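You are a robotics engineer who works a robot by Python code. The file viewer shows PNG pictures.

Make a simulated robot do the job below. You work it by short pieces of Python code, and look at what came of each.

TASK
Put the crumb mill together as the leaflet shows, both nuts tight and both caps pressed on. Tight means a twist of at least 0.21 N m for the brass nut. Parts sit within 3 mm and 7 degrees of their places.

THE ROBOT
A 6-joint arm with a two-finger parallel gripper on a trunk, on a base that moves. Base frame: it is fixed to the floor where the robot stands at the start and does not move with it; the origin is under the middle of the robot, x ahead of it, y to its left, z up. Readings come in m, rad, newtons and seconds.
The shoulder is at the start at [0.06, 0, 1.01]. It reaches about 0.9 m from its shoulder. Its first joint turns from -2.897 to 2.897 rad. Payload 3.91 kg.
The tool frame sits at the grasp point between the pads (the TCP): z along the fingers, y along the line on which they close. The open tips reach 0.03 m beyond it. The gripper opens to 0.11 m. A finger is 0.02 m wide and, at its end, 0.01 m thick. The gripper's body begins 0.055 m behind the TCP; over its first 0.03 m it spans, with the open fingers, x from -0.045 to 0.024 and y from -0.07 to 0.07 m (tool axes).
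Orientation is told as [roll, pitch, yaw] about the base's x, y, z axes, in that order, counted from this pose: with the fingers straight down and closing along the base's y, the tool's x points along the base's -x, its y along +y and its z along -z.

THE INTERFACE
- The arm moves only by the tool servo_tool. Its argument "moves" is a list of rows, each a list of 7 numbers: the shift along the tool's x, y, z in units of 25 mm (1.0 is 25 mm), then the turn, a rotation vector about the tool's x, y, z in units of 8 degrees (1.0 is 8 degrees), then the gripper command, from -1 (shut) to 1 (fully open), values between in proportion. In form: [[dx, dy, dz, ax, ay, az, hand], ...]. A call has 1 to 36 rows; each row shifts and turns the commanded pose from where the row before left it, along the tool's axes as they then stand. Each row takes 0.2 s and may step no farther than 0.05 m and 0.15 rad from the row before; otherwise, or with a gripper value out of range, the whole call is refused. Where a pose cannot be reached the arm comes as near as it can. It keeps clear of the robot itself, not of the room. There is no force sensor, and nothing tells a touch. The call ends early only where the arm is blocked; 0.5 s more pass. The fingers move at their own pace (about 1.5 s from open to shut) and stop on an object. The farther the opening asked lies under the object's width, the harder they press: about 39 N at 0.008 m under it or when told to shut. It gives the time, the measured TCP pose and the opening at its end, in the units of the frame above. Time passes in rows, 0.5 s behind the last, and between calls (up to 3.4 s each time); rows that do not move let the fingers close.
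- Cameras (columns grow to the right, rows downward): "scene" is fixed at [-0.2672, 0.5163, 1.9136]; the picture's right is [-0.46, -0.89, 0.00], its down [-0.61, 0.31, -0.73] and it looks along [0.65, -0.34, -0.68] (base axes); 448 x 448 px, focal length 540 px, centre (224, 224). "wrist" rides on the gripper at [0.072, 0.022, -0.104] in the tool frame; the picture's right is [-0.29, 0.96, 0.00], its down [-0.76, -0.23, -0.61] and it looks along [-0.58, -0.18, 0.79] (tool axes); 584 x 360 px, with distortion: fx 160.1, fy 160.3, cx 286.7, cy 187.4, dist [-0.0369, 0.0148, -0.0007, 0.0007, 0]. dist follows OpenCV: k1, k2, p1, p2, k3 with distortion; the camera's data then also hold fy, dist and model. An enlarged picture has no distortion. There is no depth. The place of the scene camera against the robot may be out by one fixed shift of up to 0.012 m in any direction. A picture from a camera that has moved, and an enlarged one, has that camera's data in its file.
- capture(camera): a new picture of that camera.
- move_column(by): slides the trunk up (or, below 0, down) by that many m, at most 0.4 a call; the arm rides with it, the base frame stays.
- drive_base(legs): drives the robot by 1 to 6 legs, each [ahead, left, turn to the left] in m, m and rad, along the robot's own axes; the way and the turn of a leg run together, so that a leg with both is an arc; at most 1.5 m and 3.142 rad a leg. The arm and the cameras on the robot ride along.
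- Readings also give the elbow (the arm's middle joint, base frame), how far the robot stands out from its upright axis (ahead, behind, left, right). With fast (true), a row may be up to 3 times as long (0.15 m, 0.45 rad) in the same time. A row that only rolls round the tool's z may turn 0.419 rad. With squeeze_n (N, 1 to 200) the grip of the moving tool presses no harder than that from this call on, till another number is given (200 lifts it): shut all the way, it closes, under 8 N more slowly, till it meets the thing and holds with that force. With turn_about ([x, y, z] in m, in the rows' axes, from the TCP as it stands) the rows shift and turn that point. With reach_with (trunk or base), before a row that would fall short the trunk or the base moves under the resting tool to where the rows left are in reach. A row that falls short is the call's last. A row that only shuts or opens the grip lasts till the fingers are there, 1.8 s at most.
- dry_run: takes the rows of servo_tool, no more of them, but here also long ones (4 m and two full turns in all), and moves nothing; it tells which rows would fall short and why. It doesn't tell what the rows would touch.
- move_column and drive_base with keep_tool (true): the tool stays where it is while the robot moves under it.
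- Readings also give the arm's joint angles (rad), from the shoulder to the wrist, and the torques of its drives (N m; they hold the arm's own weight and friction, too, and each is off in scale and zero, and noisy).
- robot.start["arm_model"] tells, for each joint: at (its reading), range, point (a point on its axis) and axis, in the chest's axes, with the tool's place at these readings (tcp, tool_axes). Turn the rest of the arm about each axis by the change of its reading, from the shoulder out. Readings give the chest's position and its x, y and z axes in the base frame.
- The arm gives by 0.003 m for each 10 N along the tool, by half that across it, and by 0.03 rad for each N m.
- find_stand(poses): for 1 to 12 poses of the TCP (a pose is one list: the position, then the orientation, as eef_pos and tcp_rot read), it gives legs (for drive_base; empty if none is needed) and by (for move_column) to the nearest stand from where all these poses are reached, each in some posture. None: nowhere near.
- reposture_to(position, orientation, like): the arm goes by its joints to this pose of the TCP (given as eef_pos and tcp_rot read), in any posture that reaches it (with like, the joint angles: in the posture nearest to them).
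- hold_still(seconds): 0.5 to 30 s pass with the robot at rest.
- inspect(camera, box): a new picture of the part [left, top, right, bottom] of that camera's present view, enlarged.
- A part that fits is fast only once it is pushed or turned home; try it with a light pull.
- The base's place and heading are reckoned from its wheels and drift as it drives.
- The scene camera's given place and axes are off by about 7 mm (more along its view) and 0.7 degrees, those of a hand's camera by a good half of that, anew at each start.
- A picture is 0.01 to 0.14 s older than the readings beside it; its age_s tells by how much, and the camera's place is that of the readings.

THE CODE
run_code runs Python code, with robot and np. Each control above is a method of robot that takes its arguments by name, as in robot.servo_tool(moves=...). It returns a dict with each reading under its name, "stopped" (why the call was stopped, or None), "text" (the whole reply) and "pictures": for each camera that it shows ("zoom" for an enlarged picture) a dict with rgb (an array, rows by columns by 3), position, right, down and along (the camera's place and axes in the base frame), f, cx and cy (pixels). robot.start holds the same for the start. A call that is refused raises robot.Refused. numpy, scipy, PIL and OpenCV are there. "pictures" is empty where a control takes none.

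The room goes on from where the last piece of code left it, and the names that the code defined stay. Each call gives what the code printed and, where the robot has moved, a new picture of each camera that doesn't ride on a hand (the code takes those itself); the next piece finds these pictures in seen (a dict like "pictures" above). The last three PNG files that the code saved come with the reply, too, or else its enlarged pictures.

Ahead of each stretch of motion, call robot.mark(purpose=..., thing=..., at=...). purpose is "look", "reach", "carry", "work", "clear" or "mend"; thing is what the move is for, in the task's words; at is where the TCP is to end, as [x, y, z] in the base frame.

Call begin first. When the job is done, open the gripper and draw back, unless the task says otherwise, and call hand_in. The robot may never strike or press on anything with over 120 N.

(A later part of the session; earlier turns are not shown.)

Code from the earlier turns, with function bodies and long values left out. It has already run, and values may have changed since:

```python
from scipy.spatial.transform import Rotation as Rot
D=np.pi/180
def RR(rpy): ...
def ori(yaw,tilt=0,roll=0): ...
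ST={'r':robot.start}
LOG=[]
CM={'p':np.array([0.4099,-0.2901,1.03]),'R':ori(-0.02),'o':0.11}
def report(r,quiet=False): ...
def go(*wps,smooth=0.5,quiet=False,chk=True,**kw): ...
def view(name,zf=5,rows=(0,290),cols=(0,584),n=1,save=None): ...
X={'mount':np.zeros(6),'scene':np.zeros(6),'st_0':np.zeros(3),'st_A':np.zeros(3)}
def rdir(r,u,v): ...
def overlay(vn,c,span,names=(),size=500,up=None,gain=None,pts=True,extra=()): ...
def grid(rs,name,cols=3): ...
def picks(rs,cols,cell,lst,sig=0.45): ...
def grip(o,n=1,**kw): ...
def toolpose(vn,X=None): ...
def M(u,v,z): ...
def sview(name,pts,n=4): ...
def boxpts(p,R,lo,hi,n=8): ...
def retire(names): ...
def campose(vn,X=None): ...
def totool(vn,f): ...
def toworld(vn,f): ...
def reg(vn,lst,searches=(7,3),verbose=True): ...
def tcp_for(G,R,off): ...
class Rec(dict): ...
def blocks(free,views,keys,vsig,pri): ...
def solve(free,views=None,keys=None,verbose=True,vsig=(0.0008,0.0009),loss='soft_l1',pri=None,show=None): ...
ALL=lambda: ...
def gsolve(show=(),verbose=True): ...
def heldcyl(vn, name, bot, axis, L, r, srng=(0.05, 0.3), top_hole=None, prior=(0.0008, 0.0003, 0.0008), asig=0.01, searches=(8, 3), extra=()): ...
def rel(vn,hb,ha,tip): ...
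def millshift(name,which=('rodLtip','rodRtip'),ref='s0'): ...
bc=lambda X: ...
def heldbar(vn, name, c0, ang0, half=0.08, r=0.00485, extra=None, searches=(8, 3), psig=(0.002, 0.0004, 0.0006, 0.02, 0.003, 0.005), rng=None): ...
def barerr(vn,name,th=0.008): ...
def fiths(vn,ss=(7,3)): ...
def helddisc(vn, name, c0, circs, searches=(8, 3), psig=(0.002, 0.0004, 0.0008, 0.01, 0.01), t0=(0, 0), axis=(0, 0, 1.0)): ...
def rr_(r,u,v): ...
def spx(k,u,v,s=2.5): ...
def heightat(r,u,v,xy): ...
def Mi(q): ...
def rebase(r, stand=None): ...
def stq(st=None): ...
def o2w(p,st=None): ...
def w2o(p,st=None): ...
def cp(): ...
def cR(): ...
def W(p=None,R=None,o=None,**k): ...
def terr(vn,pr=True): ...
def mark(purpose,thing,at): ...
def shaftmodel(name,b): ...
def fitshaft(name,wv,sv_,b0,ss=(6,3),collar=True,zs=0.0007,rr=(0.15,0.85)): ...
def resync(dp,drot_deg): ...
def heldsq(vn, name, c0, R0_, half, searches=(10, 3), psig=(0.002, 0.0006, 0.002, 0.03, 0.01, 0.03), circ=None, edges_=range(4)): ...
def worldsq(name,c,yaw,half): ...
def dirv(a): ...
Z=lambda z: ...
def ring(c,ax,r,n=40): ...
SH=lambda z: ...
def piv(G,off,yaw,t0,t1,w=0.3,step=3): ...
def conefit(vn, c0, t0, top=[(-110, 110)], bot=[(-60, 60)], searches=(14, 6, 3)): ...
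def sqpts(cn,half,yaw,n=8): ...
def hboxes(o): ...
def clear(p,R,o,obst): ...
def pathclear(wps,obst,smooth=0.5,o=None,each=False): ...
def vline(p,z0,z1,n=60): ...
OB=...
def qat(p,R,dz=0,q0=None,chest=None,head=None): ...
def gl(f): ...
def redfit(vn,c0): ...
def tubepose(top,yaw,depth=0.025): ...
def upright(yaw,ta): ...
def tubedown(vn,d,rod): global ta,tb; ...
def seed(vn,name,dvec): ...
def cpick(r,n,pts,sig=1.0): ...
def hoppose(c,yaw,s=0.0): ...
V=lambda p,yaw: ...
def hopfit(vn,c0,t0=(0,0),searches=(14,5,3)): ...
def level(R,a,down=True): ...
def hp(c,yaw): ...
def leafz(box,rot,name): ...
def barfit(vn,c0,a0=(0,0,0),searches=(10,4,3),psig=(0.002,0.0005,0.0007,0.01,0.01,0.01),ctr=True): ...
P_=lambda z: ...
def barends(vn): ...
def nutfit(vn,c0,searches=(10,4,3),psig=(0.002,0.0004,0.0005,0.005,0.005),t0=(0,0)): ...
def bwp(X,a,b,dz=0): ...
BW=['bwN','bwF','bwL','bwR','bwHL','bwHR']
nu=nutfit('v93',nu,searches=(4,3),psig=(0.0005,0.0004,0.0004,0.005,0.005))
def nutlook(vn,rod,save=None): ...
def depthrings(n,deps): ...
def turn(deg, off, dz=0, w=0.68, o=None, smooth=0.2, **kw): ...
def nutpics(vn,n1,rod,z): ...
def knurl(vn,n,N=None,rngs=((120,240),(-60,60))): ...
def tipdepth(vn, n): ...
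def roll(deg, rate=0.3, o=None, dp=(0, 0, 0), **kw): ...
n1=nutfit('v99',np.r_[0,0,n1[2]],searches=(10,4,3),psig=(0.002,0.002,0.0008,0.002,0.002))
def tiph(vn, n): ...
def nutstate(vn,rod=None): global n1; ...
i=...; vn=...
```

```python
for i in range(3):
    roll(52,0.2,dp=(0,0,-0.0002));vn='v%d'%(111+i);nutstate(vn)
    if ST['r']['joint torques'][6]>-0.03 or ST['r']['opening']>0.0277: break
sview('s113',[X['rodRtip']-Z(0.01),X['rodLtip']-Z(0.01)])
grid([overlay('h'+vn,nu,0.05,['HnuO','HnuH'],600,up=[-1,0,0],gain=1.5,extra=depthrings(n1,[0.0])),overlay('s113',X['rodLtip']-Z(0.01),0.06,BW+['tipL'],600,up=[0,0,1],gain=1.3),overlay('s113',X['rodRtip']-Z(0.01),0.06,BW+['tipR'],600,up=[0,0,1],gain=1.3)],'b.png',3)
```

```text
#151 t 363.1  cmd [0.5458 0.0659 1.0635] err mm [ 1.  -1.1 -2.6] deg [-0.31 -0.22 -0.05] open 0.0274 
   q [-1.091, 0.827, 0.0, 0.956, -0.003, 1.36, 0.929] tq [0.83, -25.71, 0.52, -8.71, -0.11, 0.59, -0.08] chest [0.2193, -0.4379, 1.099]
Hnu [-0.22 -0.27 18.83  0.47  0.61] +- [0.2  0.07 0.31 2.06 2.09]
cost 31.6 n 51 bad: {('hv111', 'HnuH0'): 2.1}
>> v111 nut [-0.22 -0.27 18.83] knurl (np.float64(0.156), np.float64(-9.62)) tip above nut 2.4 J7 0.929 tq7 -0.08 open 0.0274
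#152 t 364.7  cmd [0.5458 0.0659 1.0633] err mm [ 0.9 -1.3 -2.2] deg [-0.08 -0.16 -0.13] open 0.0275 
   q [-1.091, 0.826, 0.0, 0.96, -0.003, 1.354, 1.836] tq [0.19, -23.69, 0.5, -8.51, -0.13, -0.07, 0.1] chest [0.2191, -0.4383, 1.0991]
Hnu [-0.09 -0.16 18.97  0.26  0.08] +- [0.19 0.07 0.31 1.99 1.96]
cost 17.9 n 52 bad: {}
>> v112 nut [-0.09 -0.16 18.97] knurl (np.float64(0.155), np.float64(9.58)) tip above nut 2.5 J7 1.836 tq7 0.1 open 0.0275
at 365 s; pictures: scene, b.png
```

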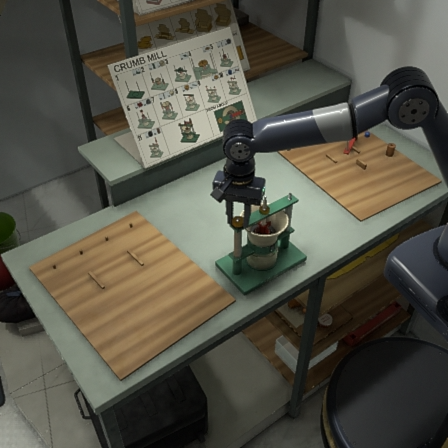

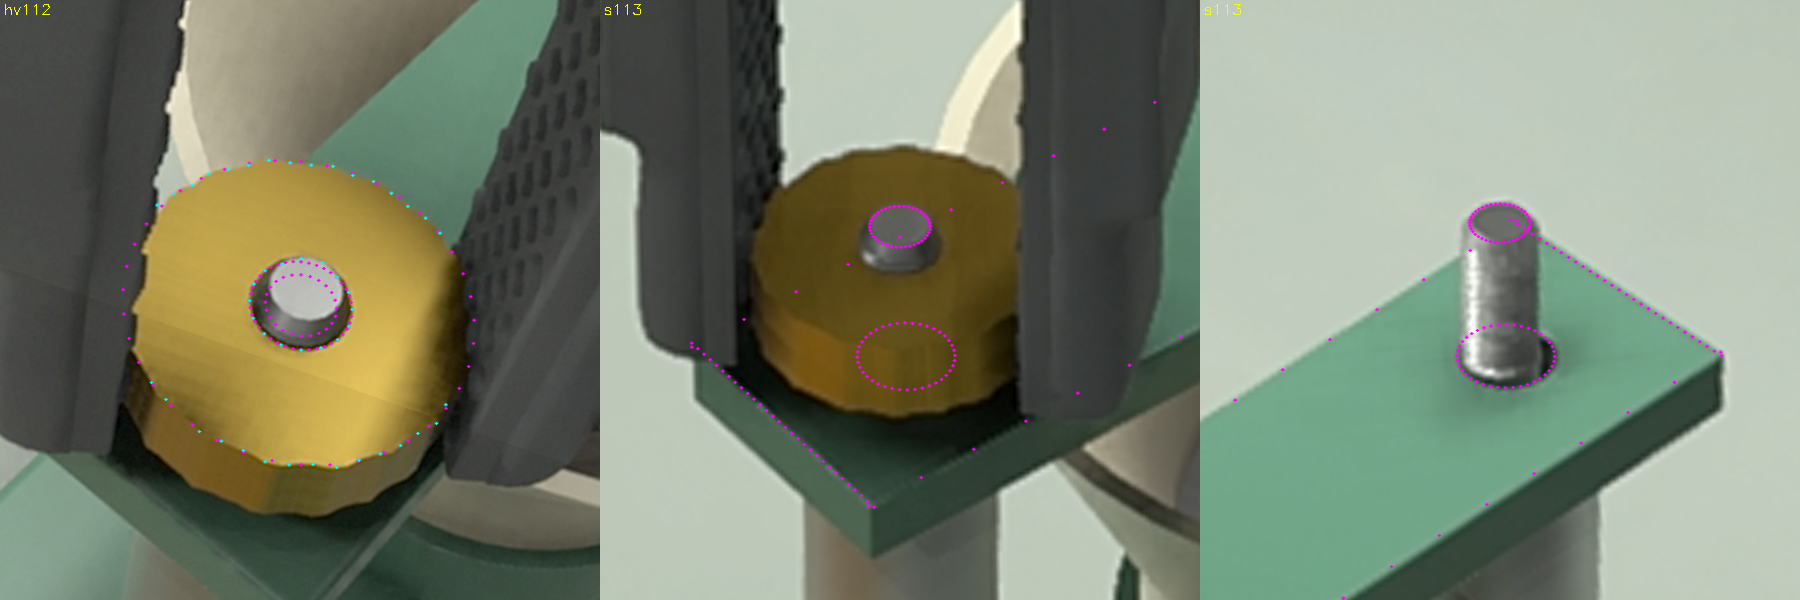

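```python
roll(24,0.12,squeeze_n=22);nutstate('v113')
sview('s114',[X['rodRtip']-Z(0.01),X['rodLtip']-Z(0.01)])
grid([overlay('hv113',nu,0.05,['HnuO','HnuH'],600,up=[-1,0,0],gain=1.5,extra=depthrings(n1,[0.0])),overlay('s114',X['rodLtip']-Z(0.01),0.06,BW+['tipL'],600,up=[0,0,1],gain=1.3),overlay('s114',X['rodRtip']-Z(0.01),0.06,BW+['tipR'],600,up=[0,0,1],gain=1.3)],'b.png',3)
print([l['r']['joint torques'][6] for l in LOG[126:]])
```

```text
#153 t 365.8  cmd [0.5458 0.0659 1.0633] err mm [ 0.9 -1.2 -2.2] deg [-0.36 -0.03  0.09] open 0.0273 
   q [-1.093, 0.829, 0.0, 0.953, -0.005, 1.363, 2.255] tq [-1.31, -23.7, 0.26, -9.47, 0.33, -0.21, 0.11] chest [0.2193, -0.4383, 1.099]
Hnu [-0.34 -0.2  19.4   0.39  0.02] +- [0.18 0.06 0.3  2.02 1.96]
cost 22.7 n 53 bad: {('hv113', 'HnuH0'): 1.7}
>> v113 nut [-0.34 -0.2  19.4 ] knurl (np.float64(0.166), np.float64(9.05)) tip above nut 2.7 J7 2.255 tq7 0.11 open 0.0273
[-0.23, -0.12, -0.13, -0.15, -0.1, -0.12, -0.14, -0.12, -0.1, -0.19, -0.13, -0.15, -0.05, -0.18, -0.12, -0.14, -0.11, -0.13, -0.18, -0.14, -0.13, -0.08, -0.14, -0.13, -0.19, -0.08, 0.1, 0.11]
at 366 s; pictures: scene, b.png
```

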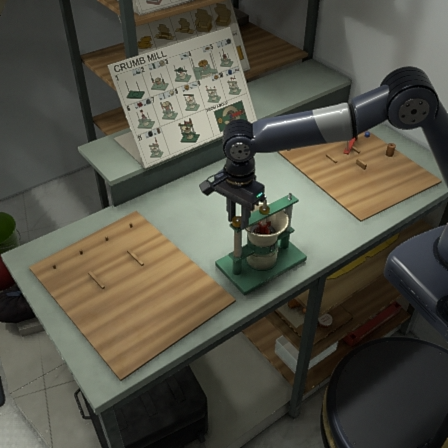

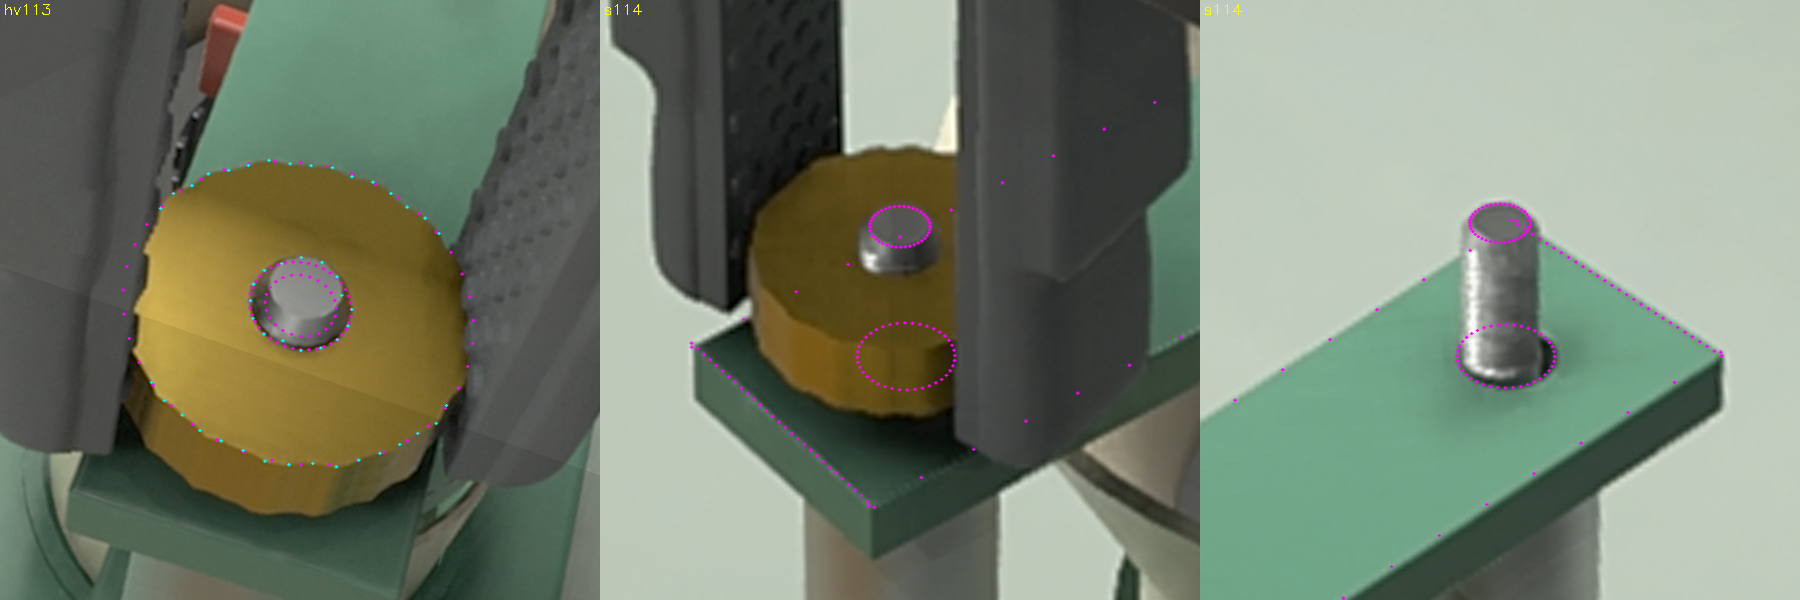

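```python
roll(36,0.12,squeeze_n=26);nutstate('v114')
sview('s115',[X['rodRtip']-Z(0.01),X['rodLtip']-Z(0.01)])
grid([overlay('hv114',nu,0.05,['HnuO','HnuH'],600,up=[-1,0,0],gain=1.5,extra=depthrings(n1,[0.0])),overlay('s115',X['rodLtip']-Z(0.01),0.06,BW+['tipL'],600,up=[0,0,1],gain=1.3),overlay('s115',X['rodRtip']-Z(0.01),0.06,BW+['tipR'],600,up=[0,0,1],gain=1.3)],'b.png',3)
```

```text
#154 t 367.4  cmd [0.5458 0.0659 1.0633] err mm [ 0.8 -1.2 -2.3] deg [-0.31 -0.05 -0.18] open 0.0274 
   q [-1.091, 0.829, 0.0, 0.953, -0.003, 1.363, 2.885] tq [0.51, -23.85, 0.46, -9.38, 0.02, -0.26, 0.17] chest [0.2192, -0.4382, 1.099]
Hnu [-0.43 -0.22 19.45  0.4  -0.08] +- [0.19 0.07 0.31 2.03 1.96]
cost 33.8 n 53 bad: {('hv114', 'HnuH0'): 2.3}
>> v114 nut [-0.43 -0.22 19.45] knurl (np.float64(0.162), np.float64(9.11)) tip above nut 2.7 J7 2.885 tq7 0.17 open 0.0274
at 367 s; pictures: scene, b.png
```

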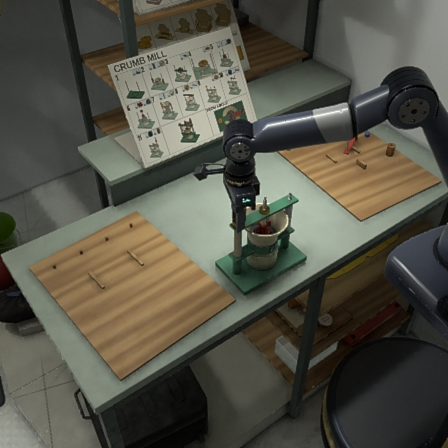

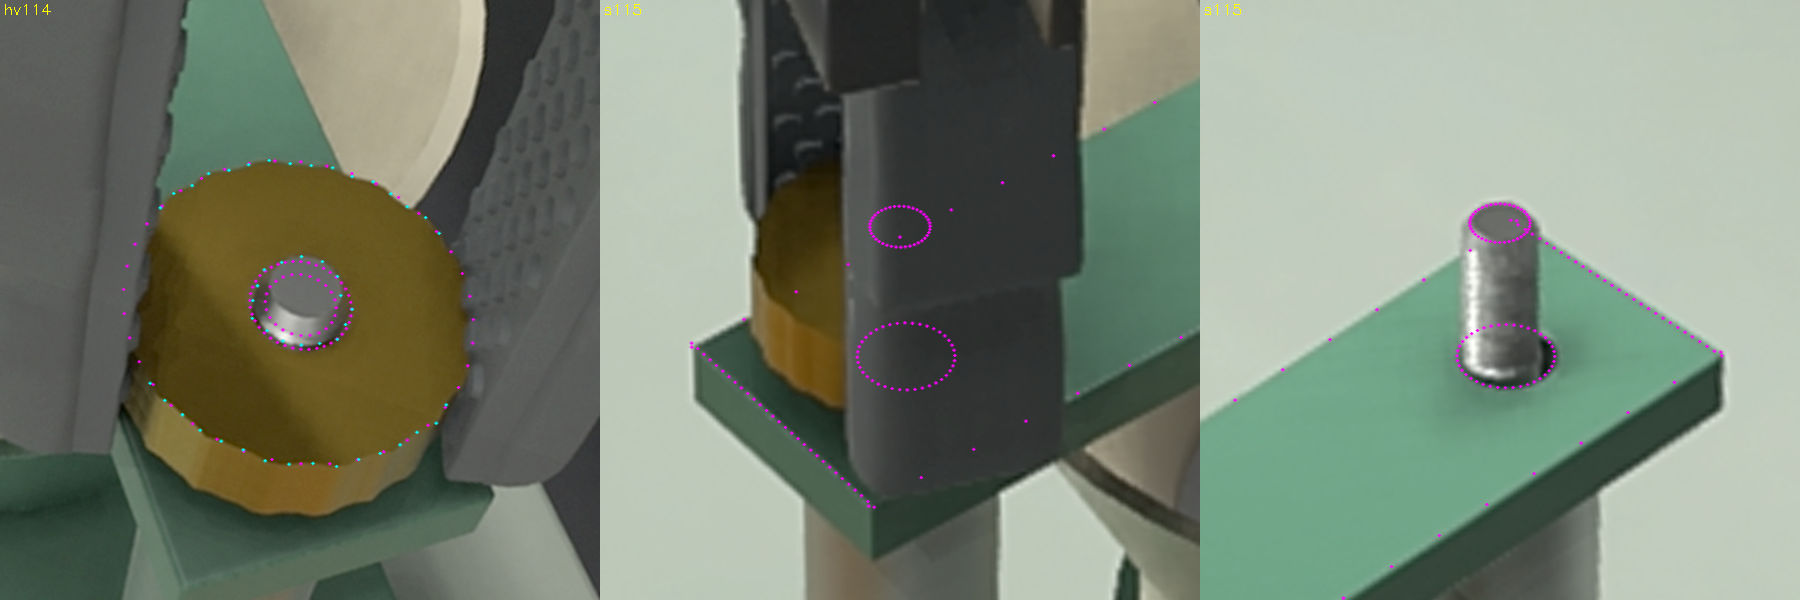

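```python
T=[ST['r']['joint torques'][6]]
for i in range(3):
    r=robot.hold_still(seconds=0.5);T.append(r['joint torques'][6])
report(r);print(T)
base7=np.array([l['r']['joint torques'][6] for l in LOG[100:151]]);print(base7.mean(),base7.std())
```

```text
#155 t 368.9  cmd [0.5458 0.0659 1.0633] err mm [ 0.9 -1.2 -2.2] deg [-0.22  0.05 -0.29] open 0.0273 
   q [-1.091, 0.829, 0.0, 0.953, -0.003, 1.363, 2.889] tq [0.12, -23.93, 0.58, -9.2, -0.18, -0.17, -0.03] chest [0.2191, -0.4382, 1.099]
[0.17, 0.02, 0.02, -0.03]
-0.1427450980392157 0.036786529470454056
at 369 s; pictures: scene
```

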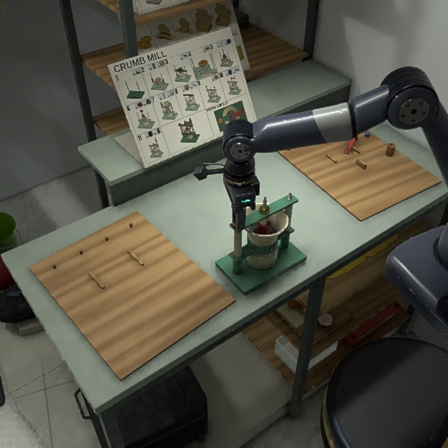

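```python
c=X['nutF']+[-0.02,-0.02,-0.005]
rs=[overlay(v,c,0.2,['nutF','chub','pin'],850,up=[0,0,1] if v!='v36' else [1,0,0],gain=1.3) for v in ['v86','v36','v83','s0']]
grid(rs,'b.png',2)
```

```text
at 369 s; pictures: b.png
```

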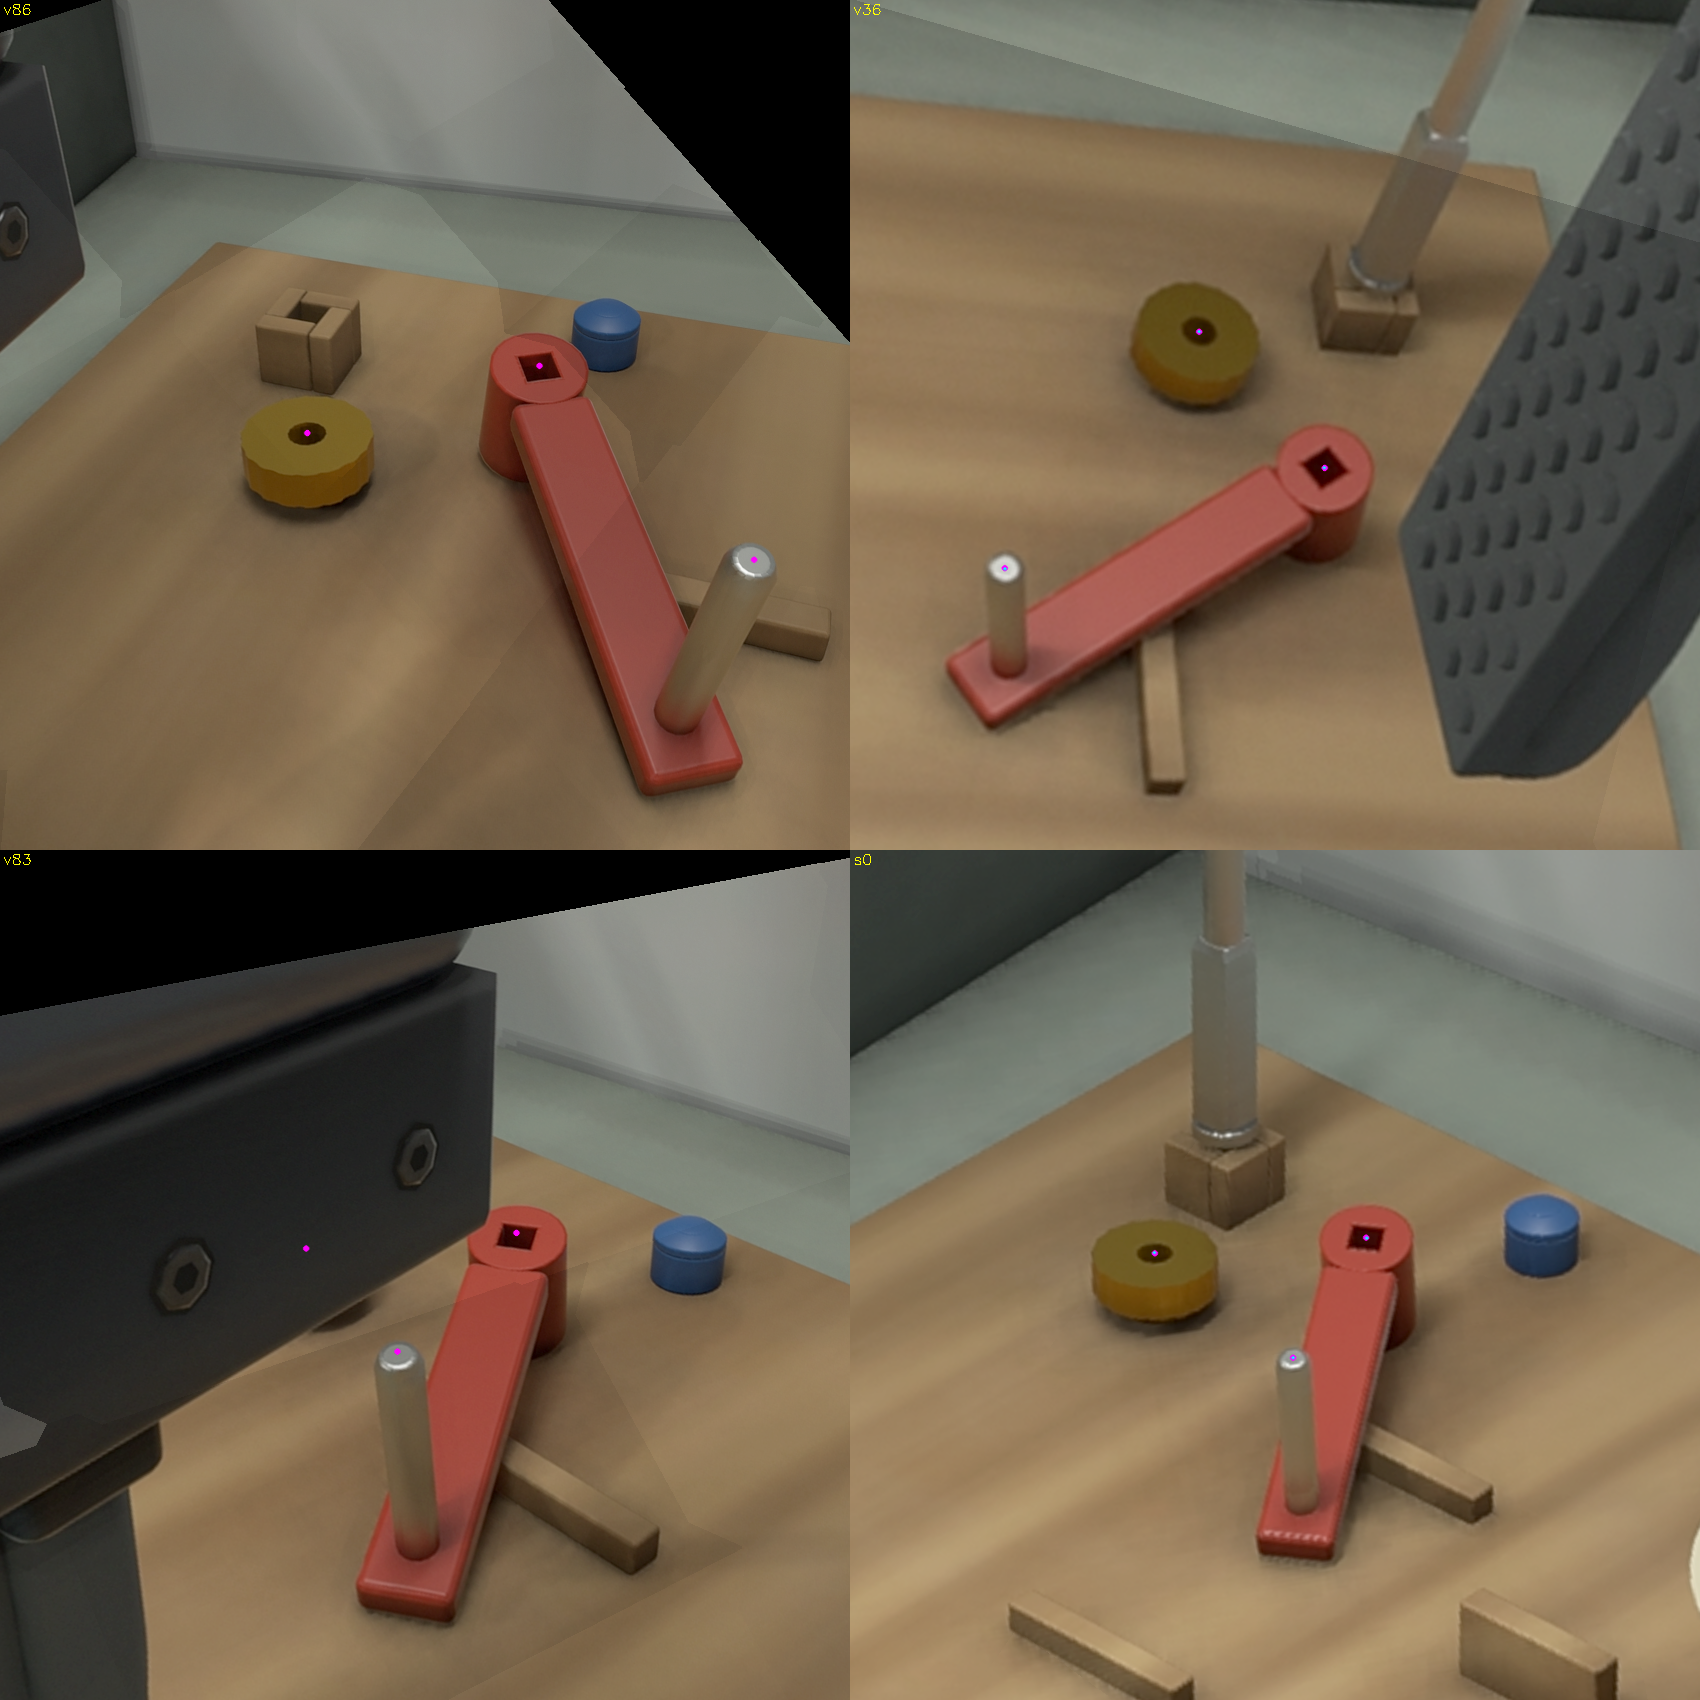

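```python
mark('clear','brass nut',cp()+Z(0.07))
grip(0.040)
pg=np.r_[X['nutF'][:2],0.8833];Rg=ori(-25);p0=cp();print(np.arctan2(-cR()[1,0],-cR()[0,0])/D)
OB['crank']=(np.r_[np.linspace(X['chub']-Z(0.025),X['chub']-Z(0.003),8)],0.011);OB['cpin']=(np.linspace(X['pin'],X['pin']+[0.006,-0.008,-0.045],20),0.0035)
OB['blk']=(np.array([[0.977+a,-0.582+b,0.862] for a in(-0.009,0,0.009) for b in(-0.009,0,0.009)]),0.004)
wp=[W(p0+Z(0.062),ori(-95),v=0.15),W(np.array([0.64,-0.08,1.125]),ori(-76),0.042,v=0.22),W(pg+Z(0.07)+[-0.02,0.025,0],Rg,v=0.24),W(pg+Z(0.022),v=0.12)]
pathclear(wp,OB)
mark('reach','brass nut',pg)
go(*wp)
view('v115',save='a.png');sview('s116',[X['rodRtip']-Z(0.01),X['rodLtip']-Z(0.01),SH(1.05)])
r1=overlay('v115',X['nutF'],0.05,['nutFH','nutFO'],850,up=[0,0,1],gain=1.3)
grid([r1,overlay('s116',X['rodLtip']-Z(0.01),0.06,BW+['tipL'],850,up=[0,0,1],gain=1.3)],'b.png',2)
```

```text
#156 t 370.2  cmd [0.5458 0.0659 1.0633] err mm [ 0.4 -1.2 -2.5] deg [-0.46  0.05 -0.35] open 0.0398 
   q [-1.091, 0.829, 0.0, 0.953, -0.003, 1.363, 2.89] tq [-0.03, -21.32, 0.17, -7.46, -0.23, 0.11, -0.12] chest [0.219, -0.4382, 1.099]
-102.00000000000018
{'rodL': (np.float64(15.0), 'fL', 0), 'rodR': (np.float64(55.5), 'fR', 6), 'shaft': (np.float64(28.1), 'fR', 4), 'pin': (np.float64(21.3), 'fR', 4), 'tR': (np.float64(77.1), 'fR', 6), 'tL': (np.float64(23.3), 'fL', 0), 'hop': (np.float64(37.7), 'fL', 0), 'bar': (np.float64(12.0), 'fL', 0), 'crank': (np.float64(11.0), 'fR', 21), 'cpin': (np.float64(41.1), 'fR', 17), 'blk': (np.float64(18.1), 'fR', 22)}
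rows 23 ik err 0.0 max dq 0.17 qmin [-1.09  0.58  0.    0.4   0.    1.2   0.28] qmax [0.16 1.36 0.   1.28 0.   1.48 2.87]
#157 t 375.9  cmd [ 0.943  -0.554   0.9053] err mm [-2.5 -5.8  0.5] deg [-0.02 -0.31 -0.57] open 0.0421 
   q [0.169, 1.34, 0.0, 0.445, 0.0, 1.353, 0.286] tq [-0.36, -26.23, 0.46, -7.86, -0.2, 0.15, -0.12] chest [0.2194, -0.4402, 1.0994]
at 376 s; pictures: scene, a.png, b.png
```

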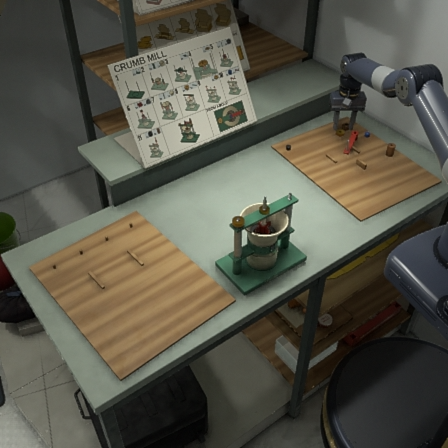

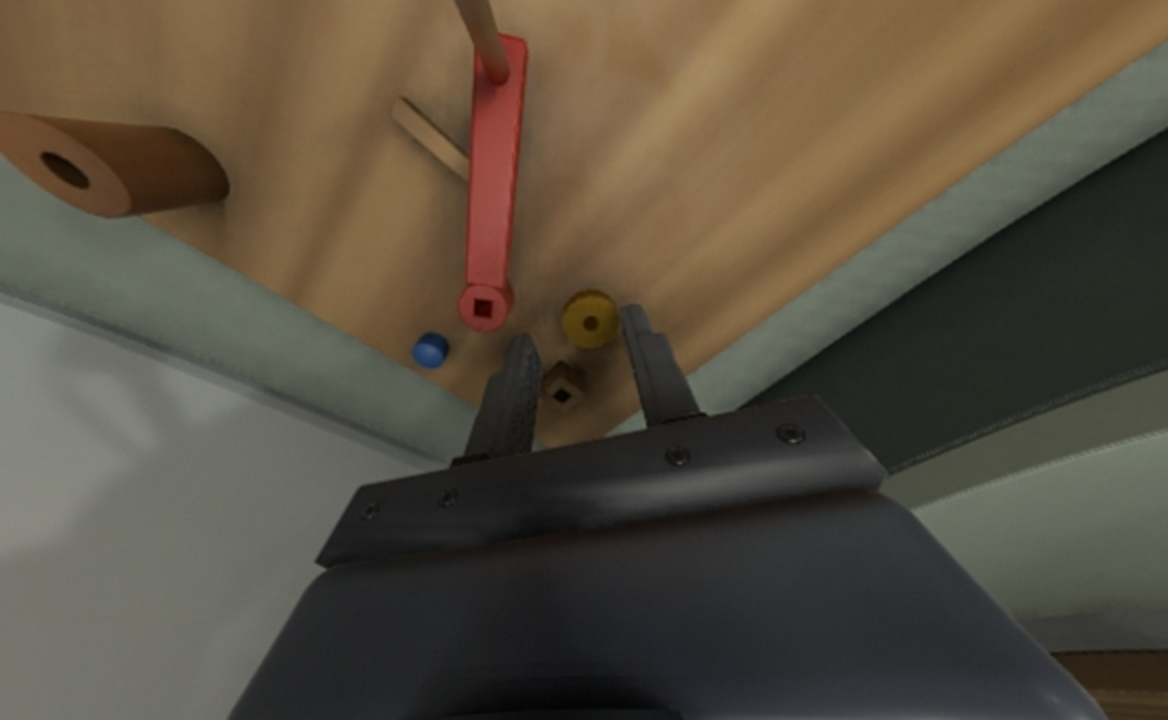

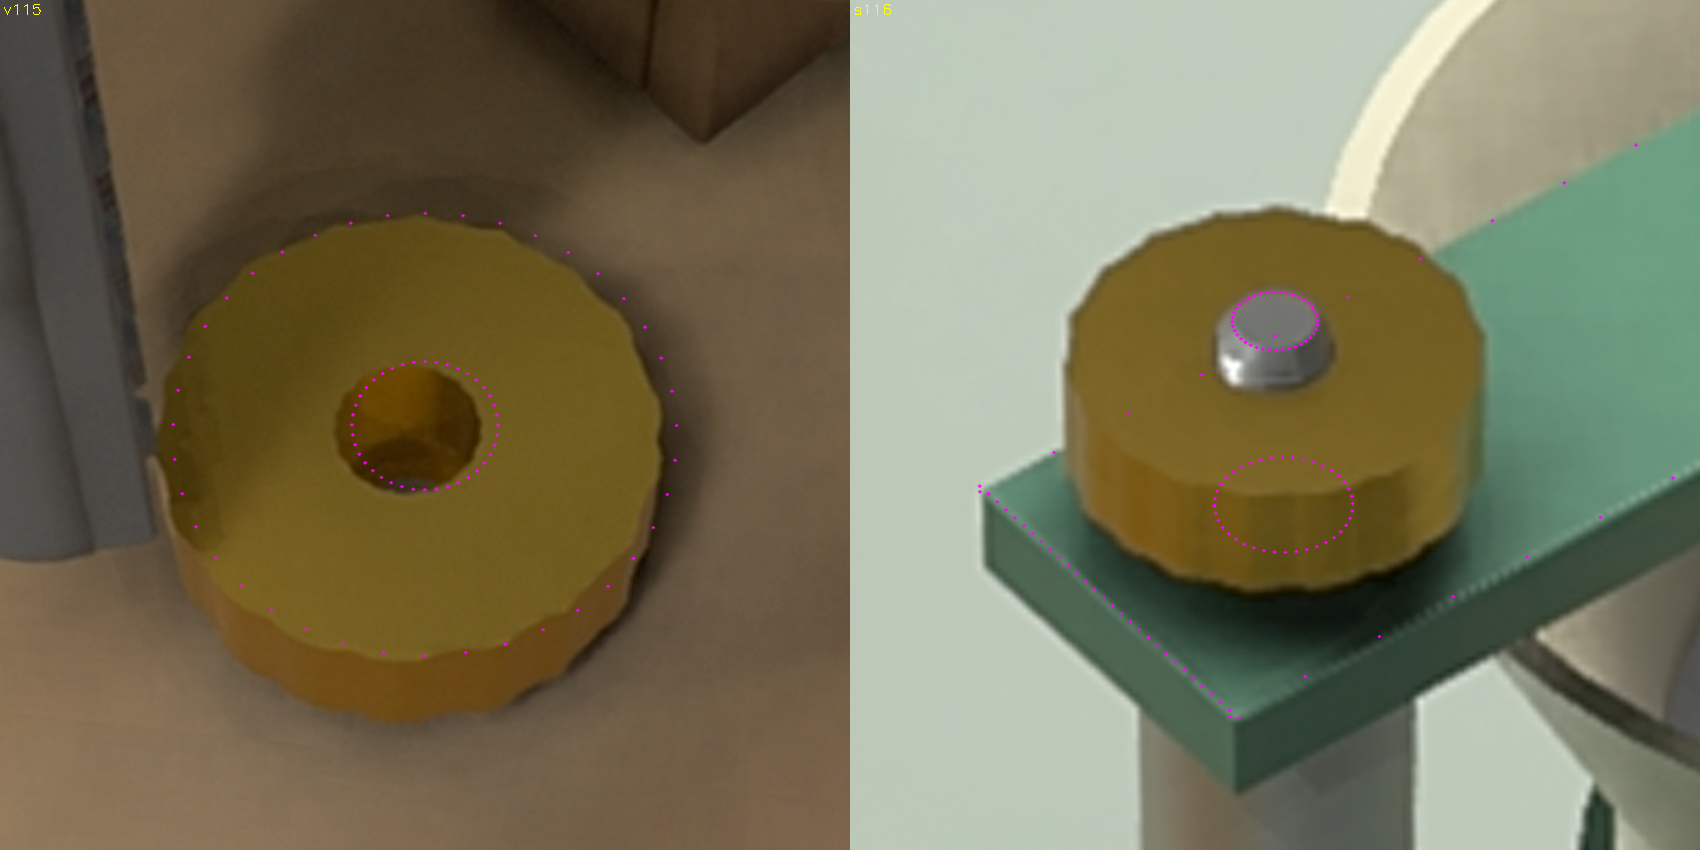

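```python
def offfit(idx):
    A=[];b=[];pr=CM['p']
    for i in idx:
        l=LOG[i];p,R=np.array(l['r']['eef_pos']),RR(l['r']['tcp_rot']);e=p-l['p'];er=Rot.from_matrix(R@l['R'].T).as_rotvec();dd=l['p']-pr
        S=np.array([[0,dd[2],-dd[1]],[-dd[2],0,dd[0]],[dd[1],-dd[0],0]])
        A+=list(np.c_[np.eye(3),S]/0.0009)+list(np.c_[np.zeros((3,3)),np.eye(3)]/0.003);b+=list(e/0.0009)+list(er/0.003)
    x,res,_,_=np.linalg.lstsq(np.array(A),np.array(b),rcond=None);print('dp',(x[:3]*1000).round(2),'rot',(x[3:]/D).round(2),'rms',np.sqrt(res/len(b)).round(2));return x
offfit([100,101,102,104,105,107,108,109,111,112,114,115,116,118,119,121,122,123,125,126])
x=offfit([131,132,135,136,139,140,146,147,156,157])
x=offfit([115,116,118,119,121,122,123,125,126,131,132,135,136,139,140,146,147,156,157,157])
r1=overlay('v115',X['nutF'],0.05,[],850,up=[0,0,1]);seed('v115','nutF',rdir(r1,408,429))
reg('v115',[('nutFH',None,dict(npts=16,sig=0.5)),('nutFO',None,dict(npts=36,sig=0.8))],searches=(3,3));print(totool('v115',X['nutF']))
```

```text
dp [-0.74 -2.32 -0.77] rot [-0.17  0.06 -0.12] rms [0.8]
dp [-2.49 -4.5   1.13] rot [-0.26 -0.03 -0.27] rms [0.93]
dp [-1.68 -3.43 -0.07] rot [-0.17 -0.03 -0.22] rms [1.03]
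vw_v115 [-0.54 -0.76  0.16 -0.7  -0.47 -0.37] +- [0.24 0.22 0.43 1.13 1.05 0.89]
cost 15.1 n 65 bad: {'vw_v115': 1.8}
vw_v115 [-0.55 -0.76  0.15 -0.7  -0.46 -0.37] +- [0.24 0.22 0.43 1.13 1.05 0.89]
cost 15.1 n 65 bad: {'vw_v115': 1.8}
v115 tool [ 0.9493 -0.5449  0.9053] -cmd mm [-3.83 -5.45 -0.04] deg [ 0.06 -0.07 -0.52]
[-0.0011  0.0065  0.0417]
at 376 s; pictures: none, as the robot has not moved
```

```python
resync([-0.003,-0.005,0.0003],[-0.2,-0.03,-0.27]);X['st_E']=X['st_D'].copy();X['cmdoff_E']=np.zeros(3);ST['stand']='E'
e=toolpose('v115')[0]-cp();print(e*1000)
go(W(pg-e*[0.9,0.9,0.5]+Z(0.013),ori(-25),T=0.45),W(pg-e*[0.9,0.9,0.5],None,0.040,v=0.05),smooth=0.3)
grip(0.020,squeeze_n=26)
mark('carry','brass nut',X['rodRtip']+Z(0.025))
go(W(cp()+Z(0.035),v=0.1),smooth=0.3)
view('v116',save='a.png');campose('hv116')
nu=nutfit('v116',np.array([0,0,0.8831-0.8635]))
grid([overlay('hv116',nu,0.05,['HnuO','HnuH'],850,up=[-1,0,0],gain=1.3)],'b.png',1)
```

```text
[-0.9239 -0.3952 -0.3358]
rows 6 ik err 0.0 max dq 0.02 qmin [ 0.16  1.35  0.    0.4  -0.    1.35  0.28] qmax [0.17 1.4  0.   0.43 0.   1.36 0.29]
#158 t 377.7  cmd [ 0.9438 -0.5536  0.8835] err mm [-0.3  0.  -1.5] deg [-0.1  -0.08 -0.29] open 0.0403 
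   q [0.159, 1.386, 0.0, 0.417, 0.0, 1.337, 0.291] tq [0.9, -26.56, 0.46, -7.42, -0.17, 0.12, -0.17] chest [0.2194, -0.4402, 1.0994]
#159 t 378.8  cmd [ 0.9438 -0.5536  0.8835] err mm [ 0.  -0.3 -1.1] deg [-0.15  0.08 -0.29] open 0.0272 
   q [0.159, 1.391, 0.0, 0.407, -0.002, 1.344, 0.291] tq [-0.19, -27.54, 0.51, -7.49, -0.3, 0.03, -0.11] chest [0.2194, -0.4402, 1.0994]
rows 4 ik err 0.0 max dq 0.02 qmin [0.16 1.35 0.   0.4  0.   1.35 0.29] qmax [0.16 1.39 0.   0.4  0.   1.4  0.29]
#160 t 380.0  cmd [ 0.9438 -0.5536  0.9185] err mm [-1.  -0.4 -0.1] deg [-0.15  0.08 -0.29] open 0.0272 
   q [0.161, 1.337, 0.0, 0.408, -0.002, 1.396, 0.291] tq [0.13, -27.29, 0.44, -7.72, -0.19, -0.01, -0.18] chest [0.2194, -0.4402, 1.0994]
Hnu [-0.91 -0.07 19.84  2.56  0.29] +- [0.23 0.07 0.36 4.99 4.61]
cost 14.2 n 47 bad: {('hv116', 'HnuO1'): 1.5}
at 380 s; pictures: scene, a.png, b.png
```

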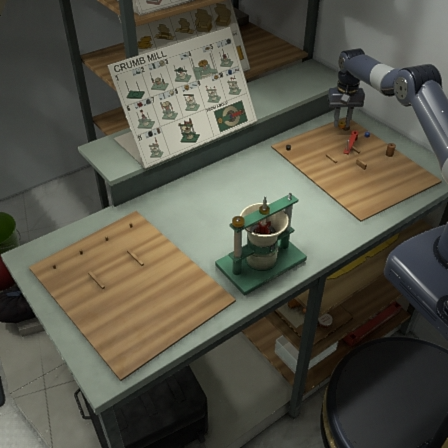

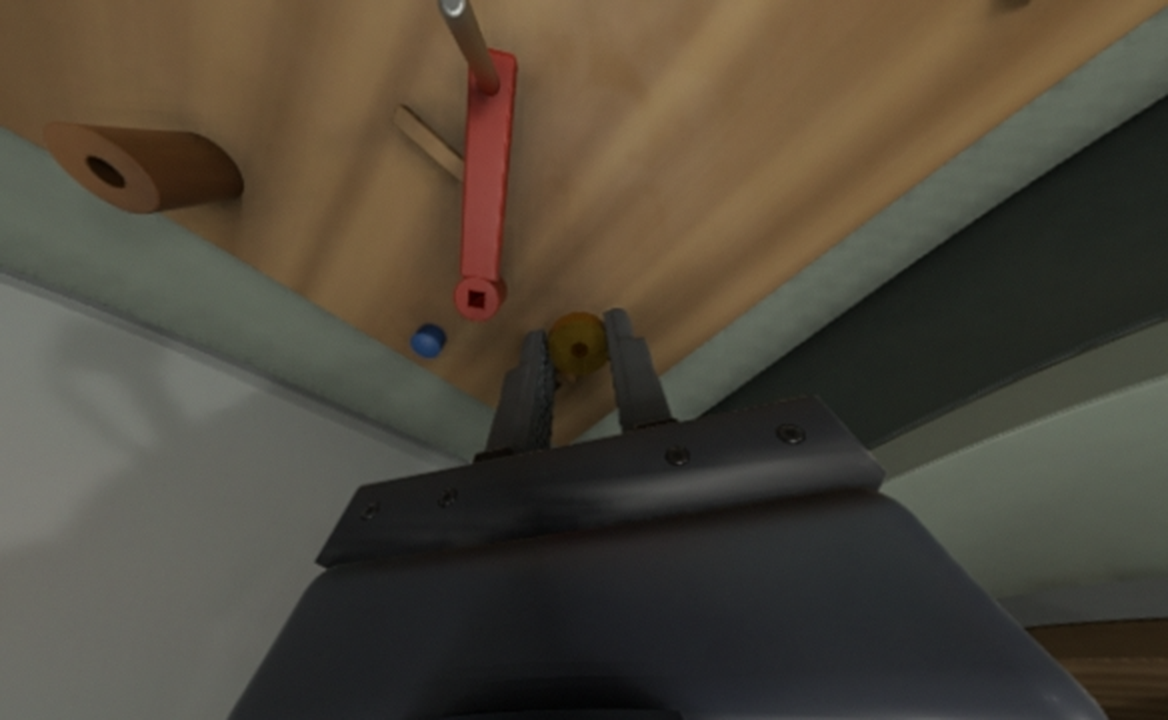

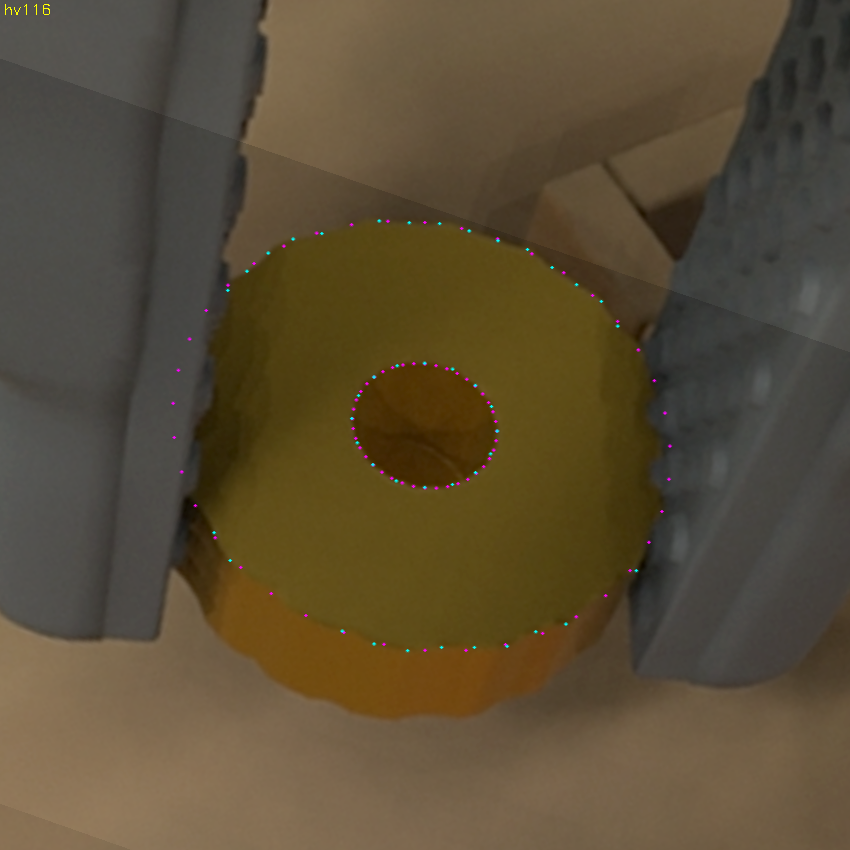

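```python
nb=nu+[0,0,0.0156];Rp=ori(214)
co=np.array([0,0,-0.0005]);pt=tcp_for(X['rodRtip']+Z(0.0055),Rp,nb)-co
print(qat(pt,Rp,q0=[-1,0.7,0,1.2,0,1.2,-2.5]))
wp=[W(np.array([0.87,-0.44,1.02]),ori(40),v=0.2,w=0.73),W(np.array([0.68,-0.22,1.105]),ori(135),v=0.22,w=0.73),W(np.r_[pt[:2]+[0.003,-0.004],1.108],ori(204),v=0.2,w=0.73),W(pt+Z(0.01),Rp,v=0.1,w=0.73),W(pt,v=0.05)]
pathclear(wp,OB)
go(*wp)
view('v117',save='a.png');sview('s117',[X['rodRtip']])
rs=[overlay('v117',M(0,-0.08,1.03),0.06,BW,850,up=[0,0,1],gain=1.4,extra=[ring(np.r_[X['rodRtip'][:2],1.0282],[0,0,1],0.004)]),overlay('s117',M(0,-0.08,1.045),0.06,BW+['tipR'],850,up=[0,0,1],gain=1.3,extra=[ring(toworld('v117',nu),[0,0,1],0.015),ring(toworld('v117',nu+[0,0,0.0093]),[0,0,1],0.015)])]
grid(rs,'b.png',2)
```

```text
(array([-0.88,  0.49,  1.42,  0.  ,  1.22, -2.84]), 0.0)
{'rodL': (np.float64(132.7), 'fRu', 32), 'rodR': (np.float64(13.4), 'fR', 32), 'shaft': (np.float64(49.2), 'fRu', 32), 'pin': (np.float64(49.4), 'fRu', 32), 'tR': (np.float64(35.9), 'fR', 32), 'tL': (np.float64(134.4), 'fR', 32), 'hop': (np.float64(54.3), 'fR', 32), 'bar': (np.float64(28.8), 'fL', 32), 'crank': (np.float64(23.1), 'fR', 0), 'cpin': (np.float64(57.6), 'fL', 4), 'blk': (np.float64(31.6), 'fR', 0)}
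rows 33 ik err 0.0 max dq 0.12 qmin [-0.88  0.45  0.    0.42  0.    1.22 -2.84] qmax [0.16 1.33 0.   1.43 0.   1.39 0.26]
#161 t 387.6  cmd [ 0.57   -0.0946  1.0868] err mm [-0.5 -0.1 -0.2] deg [ 0.11 -0.07 -0.24] open 0.0272 
   q [-0.878, 0.49, 0.0, 1.428, 0.002, 1.222, -2.843] tq [0.6, -16.5, 0.02, -7.12, -0.17, -0.02, -0.19] chest [0.2192, -0.4397, 1.0993]
at 388 s; pictures: scene, a.png, b.png
```

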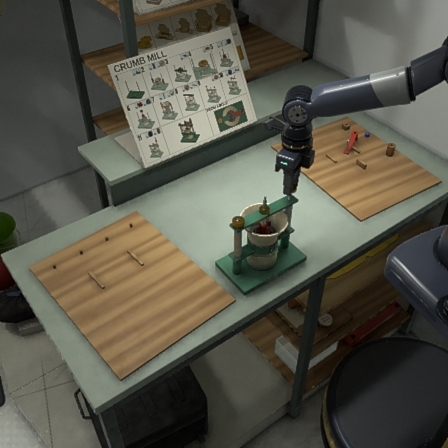

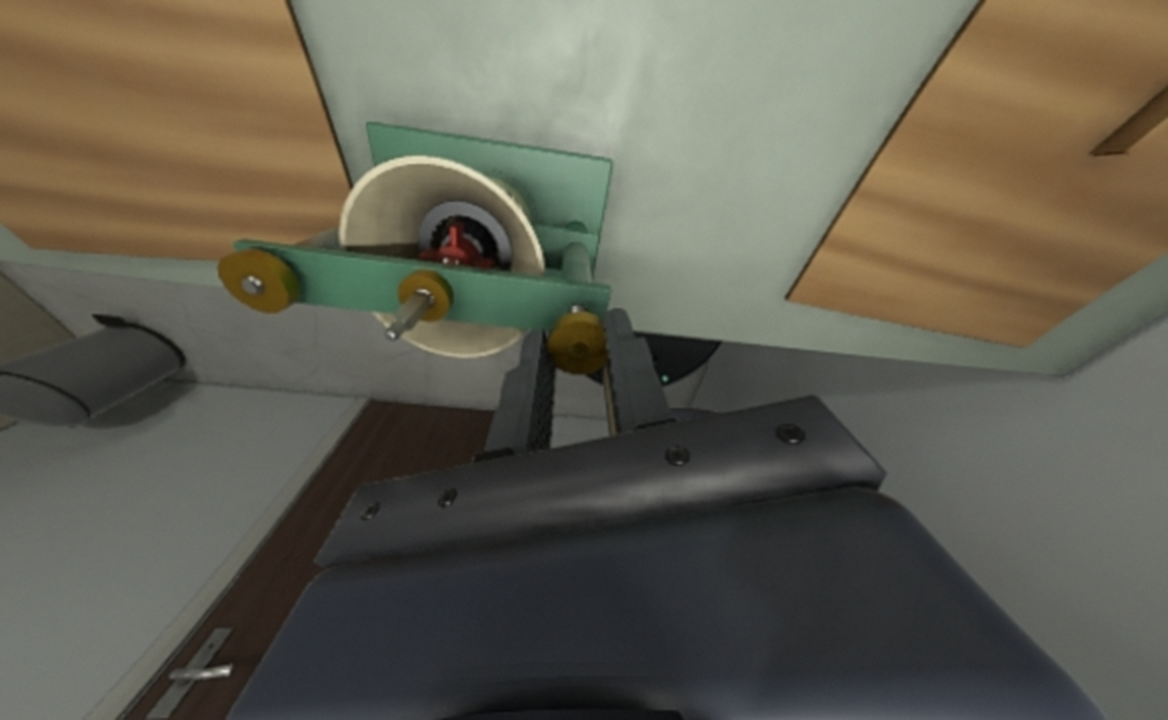

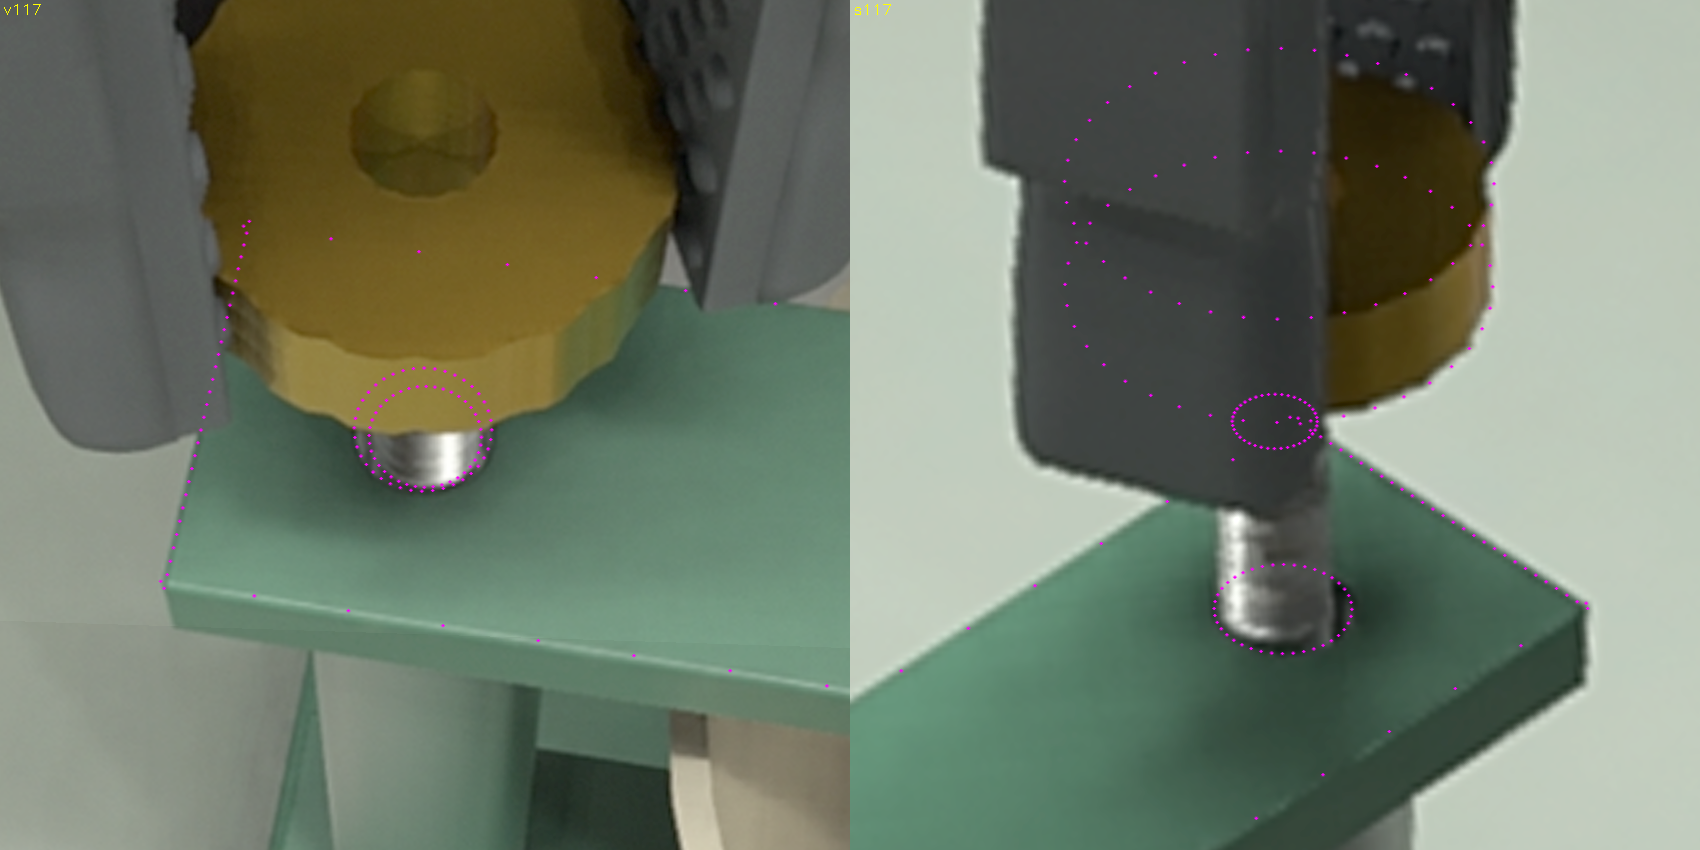

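```python
picks(rs,2,850,[('bRF',166,581)],sig=0.8)
reg('v117',[('tipL',None,dict(npts=14,sig=0.6))],searches=(6,3))
nu=nutfit('v117',nu,searches=(4,3),psig=(0.0005,0.0004,0.0004,0.005,0.005));nb=nu+[0,0,0.0156]
d,a=rel('v117',nb,np.array([0,0,-1.]),X['rodRtip'])
assert np.linalg.norm(d[:2])<0.0012
ztop=toworld('v117',nu)[2];print(ztop)
p=cp()+np.r_[d[:2]*0.8,0]
go(W(p-Z(0.002),T=0.25),W(p+Z(1.0468-ztop),v=0.02),smooth=0.25)
n1=nu.copy();nutstate('v118')
grid([overlay('hv118',nu,0.04,['HnuO','HnuH'],700,up=[-1,0,0],gain=1.5,extra=depthrings(n1,[0.0024]))],'b.png',1)
```

```text
vw_v117 [-0.39 -0.22 -0.74 -0.42 -0.03  0.39] +- [0.19 0.23 0.21 0.86 0.77 0.72]
cost 2.1 n 31 bad: {}
v117 tool [ 0.5711 -0.0876  1.0862] -cmd mm [-0.65 -0.57 -0.54] deg [ 0.16 -0.05 -0.22]
Hnu [-1.04 -0.09 20.11  1.76  1.43] +- [0.19 0.06 0.31 4.53 4.7 ]
cost 13.8 n 49 bad: {}
bottom-tip mm [-0.74 -0.52  5.18] axis tilt deg [-0.05 -0.16]
1.0661207346083867
rows 7 ik err 0.0 max dq 0.01 qmin [-0.88  0.49  0.    1.42  0.    1.17 -2.85] qmax [-0.88  0.52  0.    1.45  0.    1.22 -2.85]
#162 t 389.3  cmd [ 0.5706 -0.0942  1.0675] err mm [-0.8  0.9  0.3] deg [ 0.11 -0.07 -0.24] open 0.0272 
   q [-0.878, 0.515, 0.0, 1.452, 0.002, 1.171, -2.843] tq [0.36, -16.38, 0.45, -6.78, -0.16, 0.2, -0.17] chest [0.2192, -0.4396, 1.0993]
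Hnu [-1.02 -0.13 20.34 -0.22  0.02] +- [0.2  0.07 0.32 1.99 1.97]
cost 18.2 n 53 bad: {('hv118', 'HnuO0'): 1.5}
>> v118 nut [-1.02 -0.13 20.34] knurl (np.float64(0.149), np.float64(5.86)) tip above nut -2.2 J7 -2.843 tq7 -0.17 open 0.0272
at 389 s; pictures: scene, b.png
```

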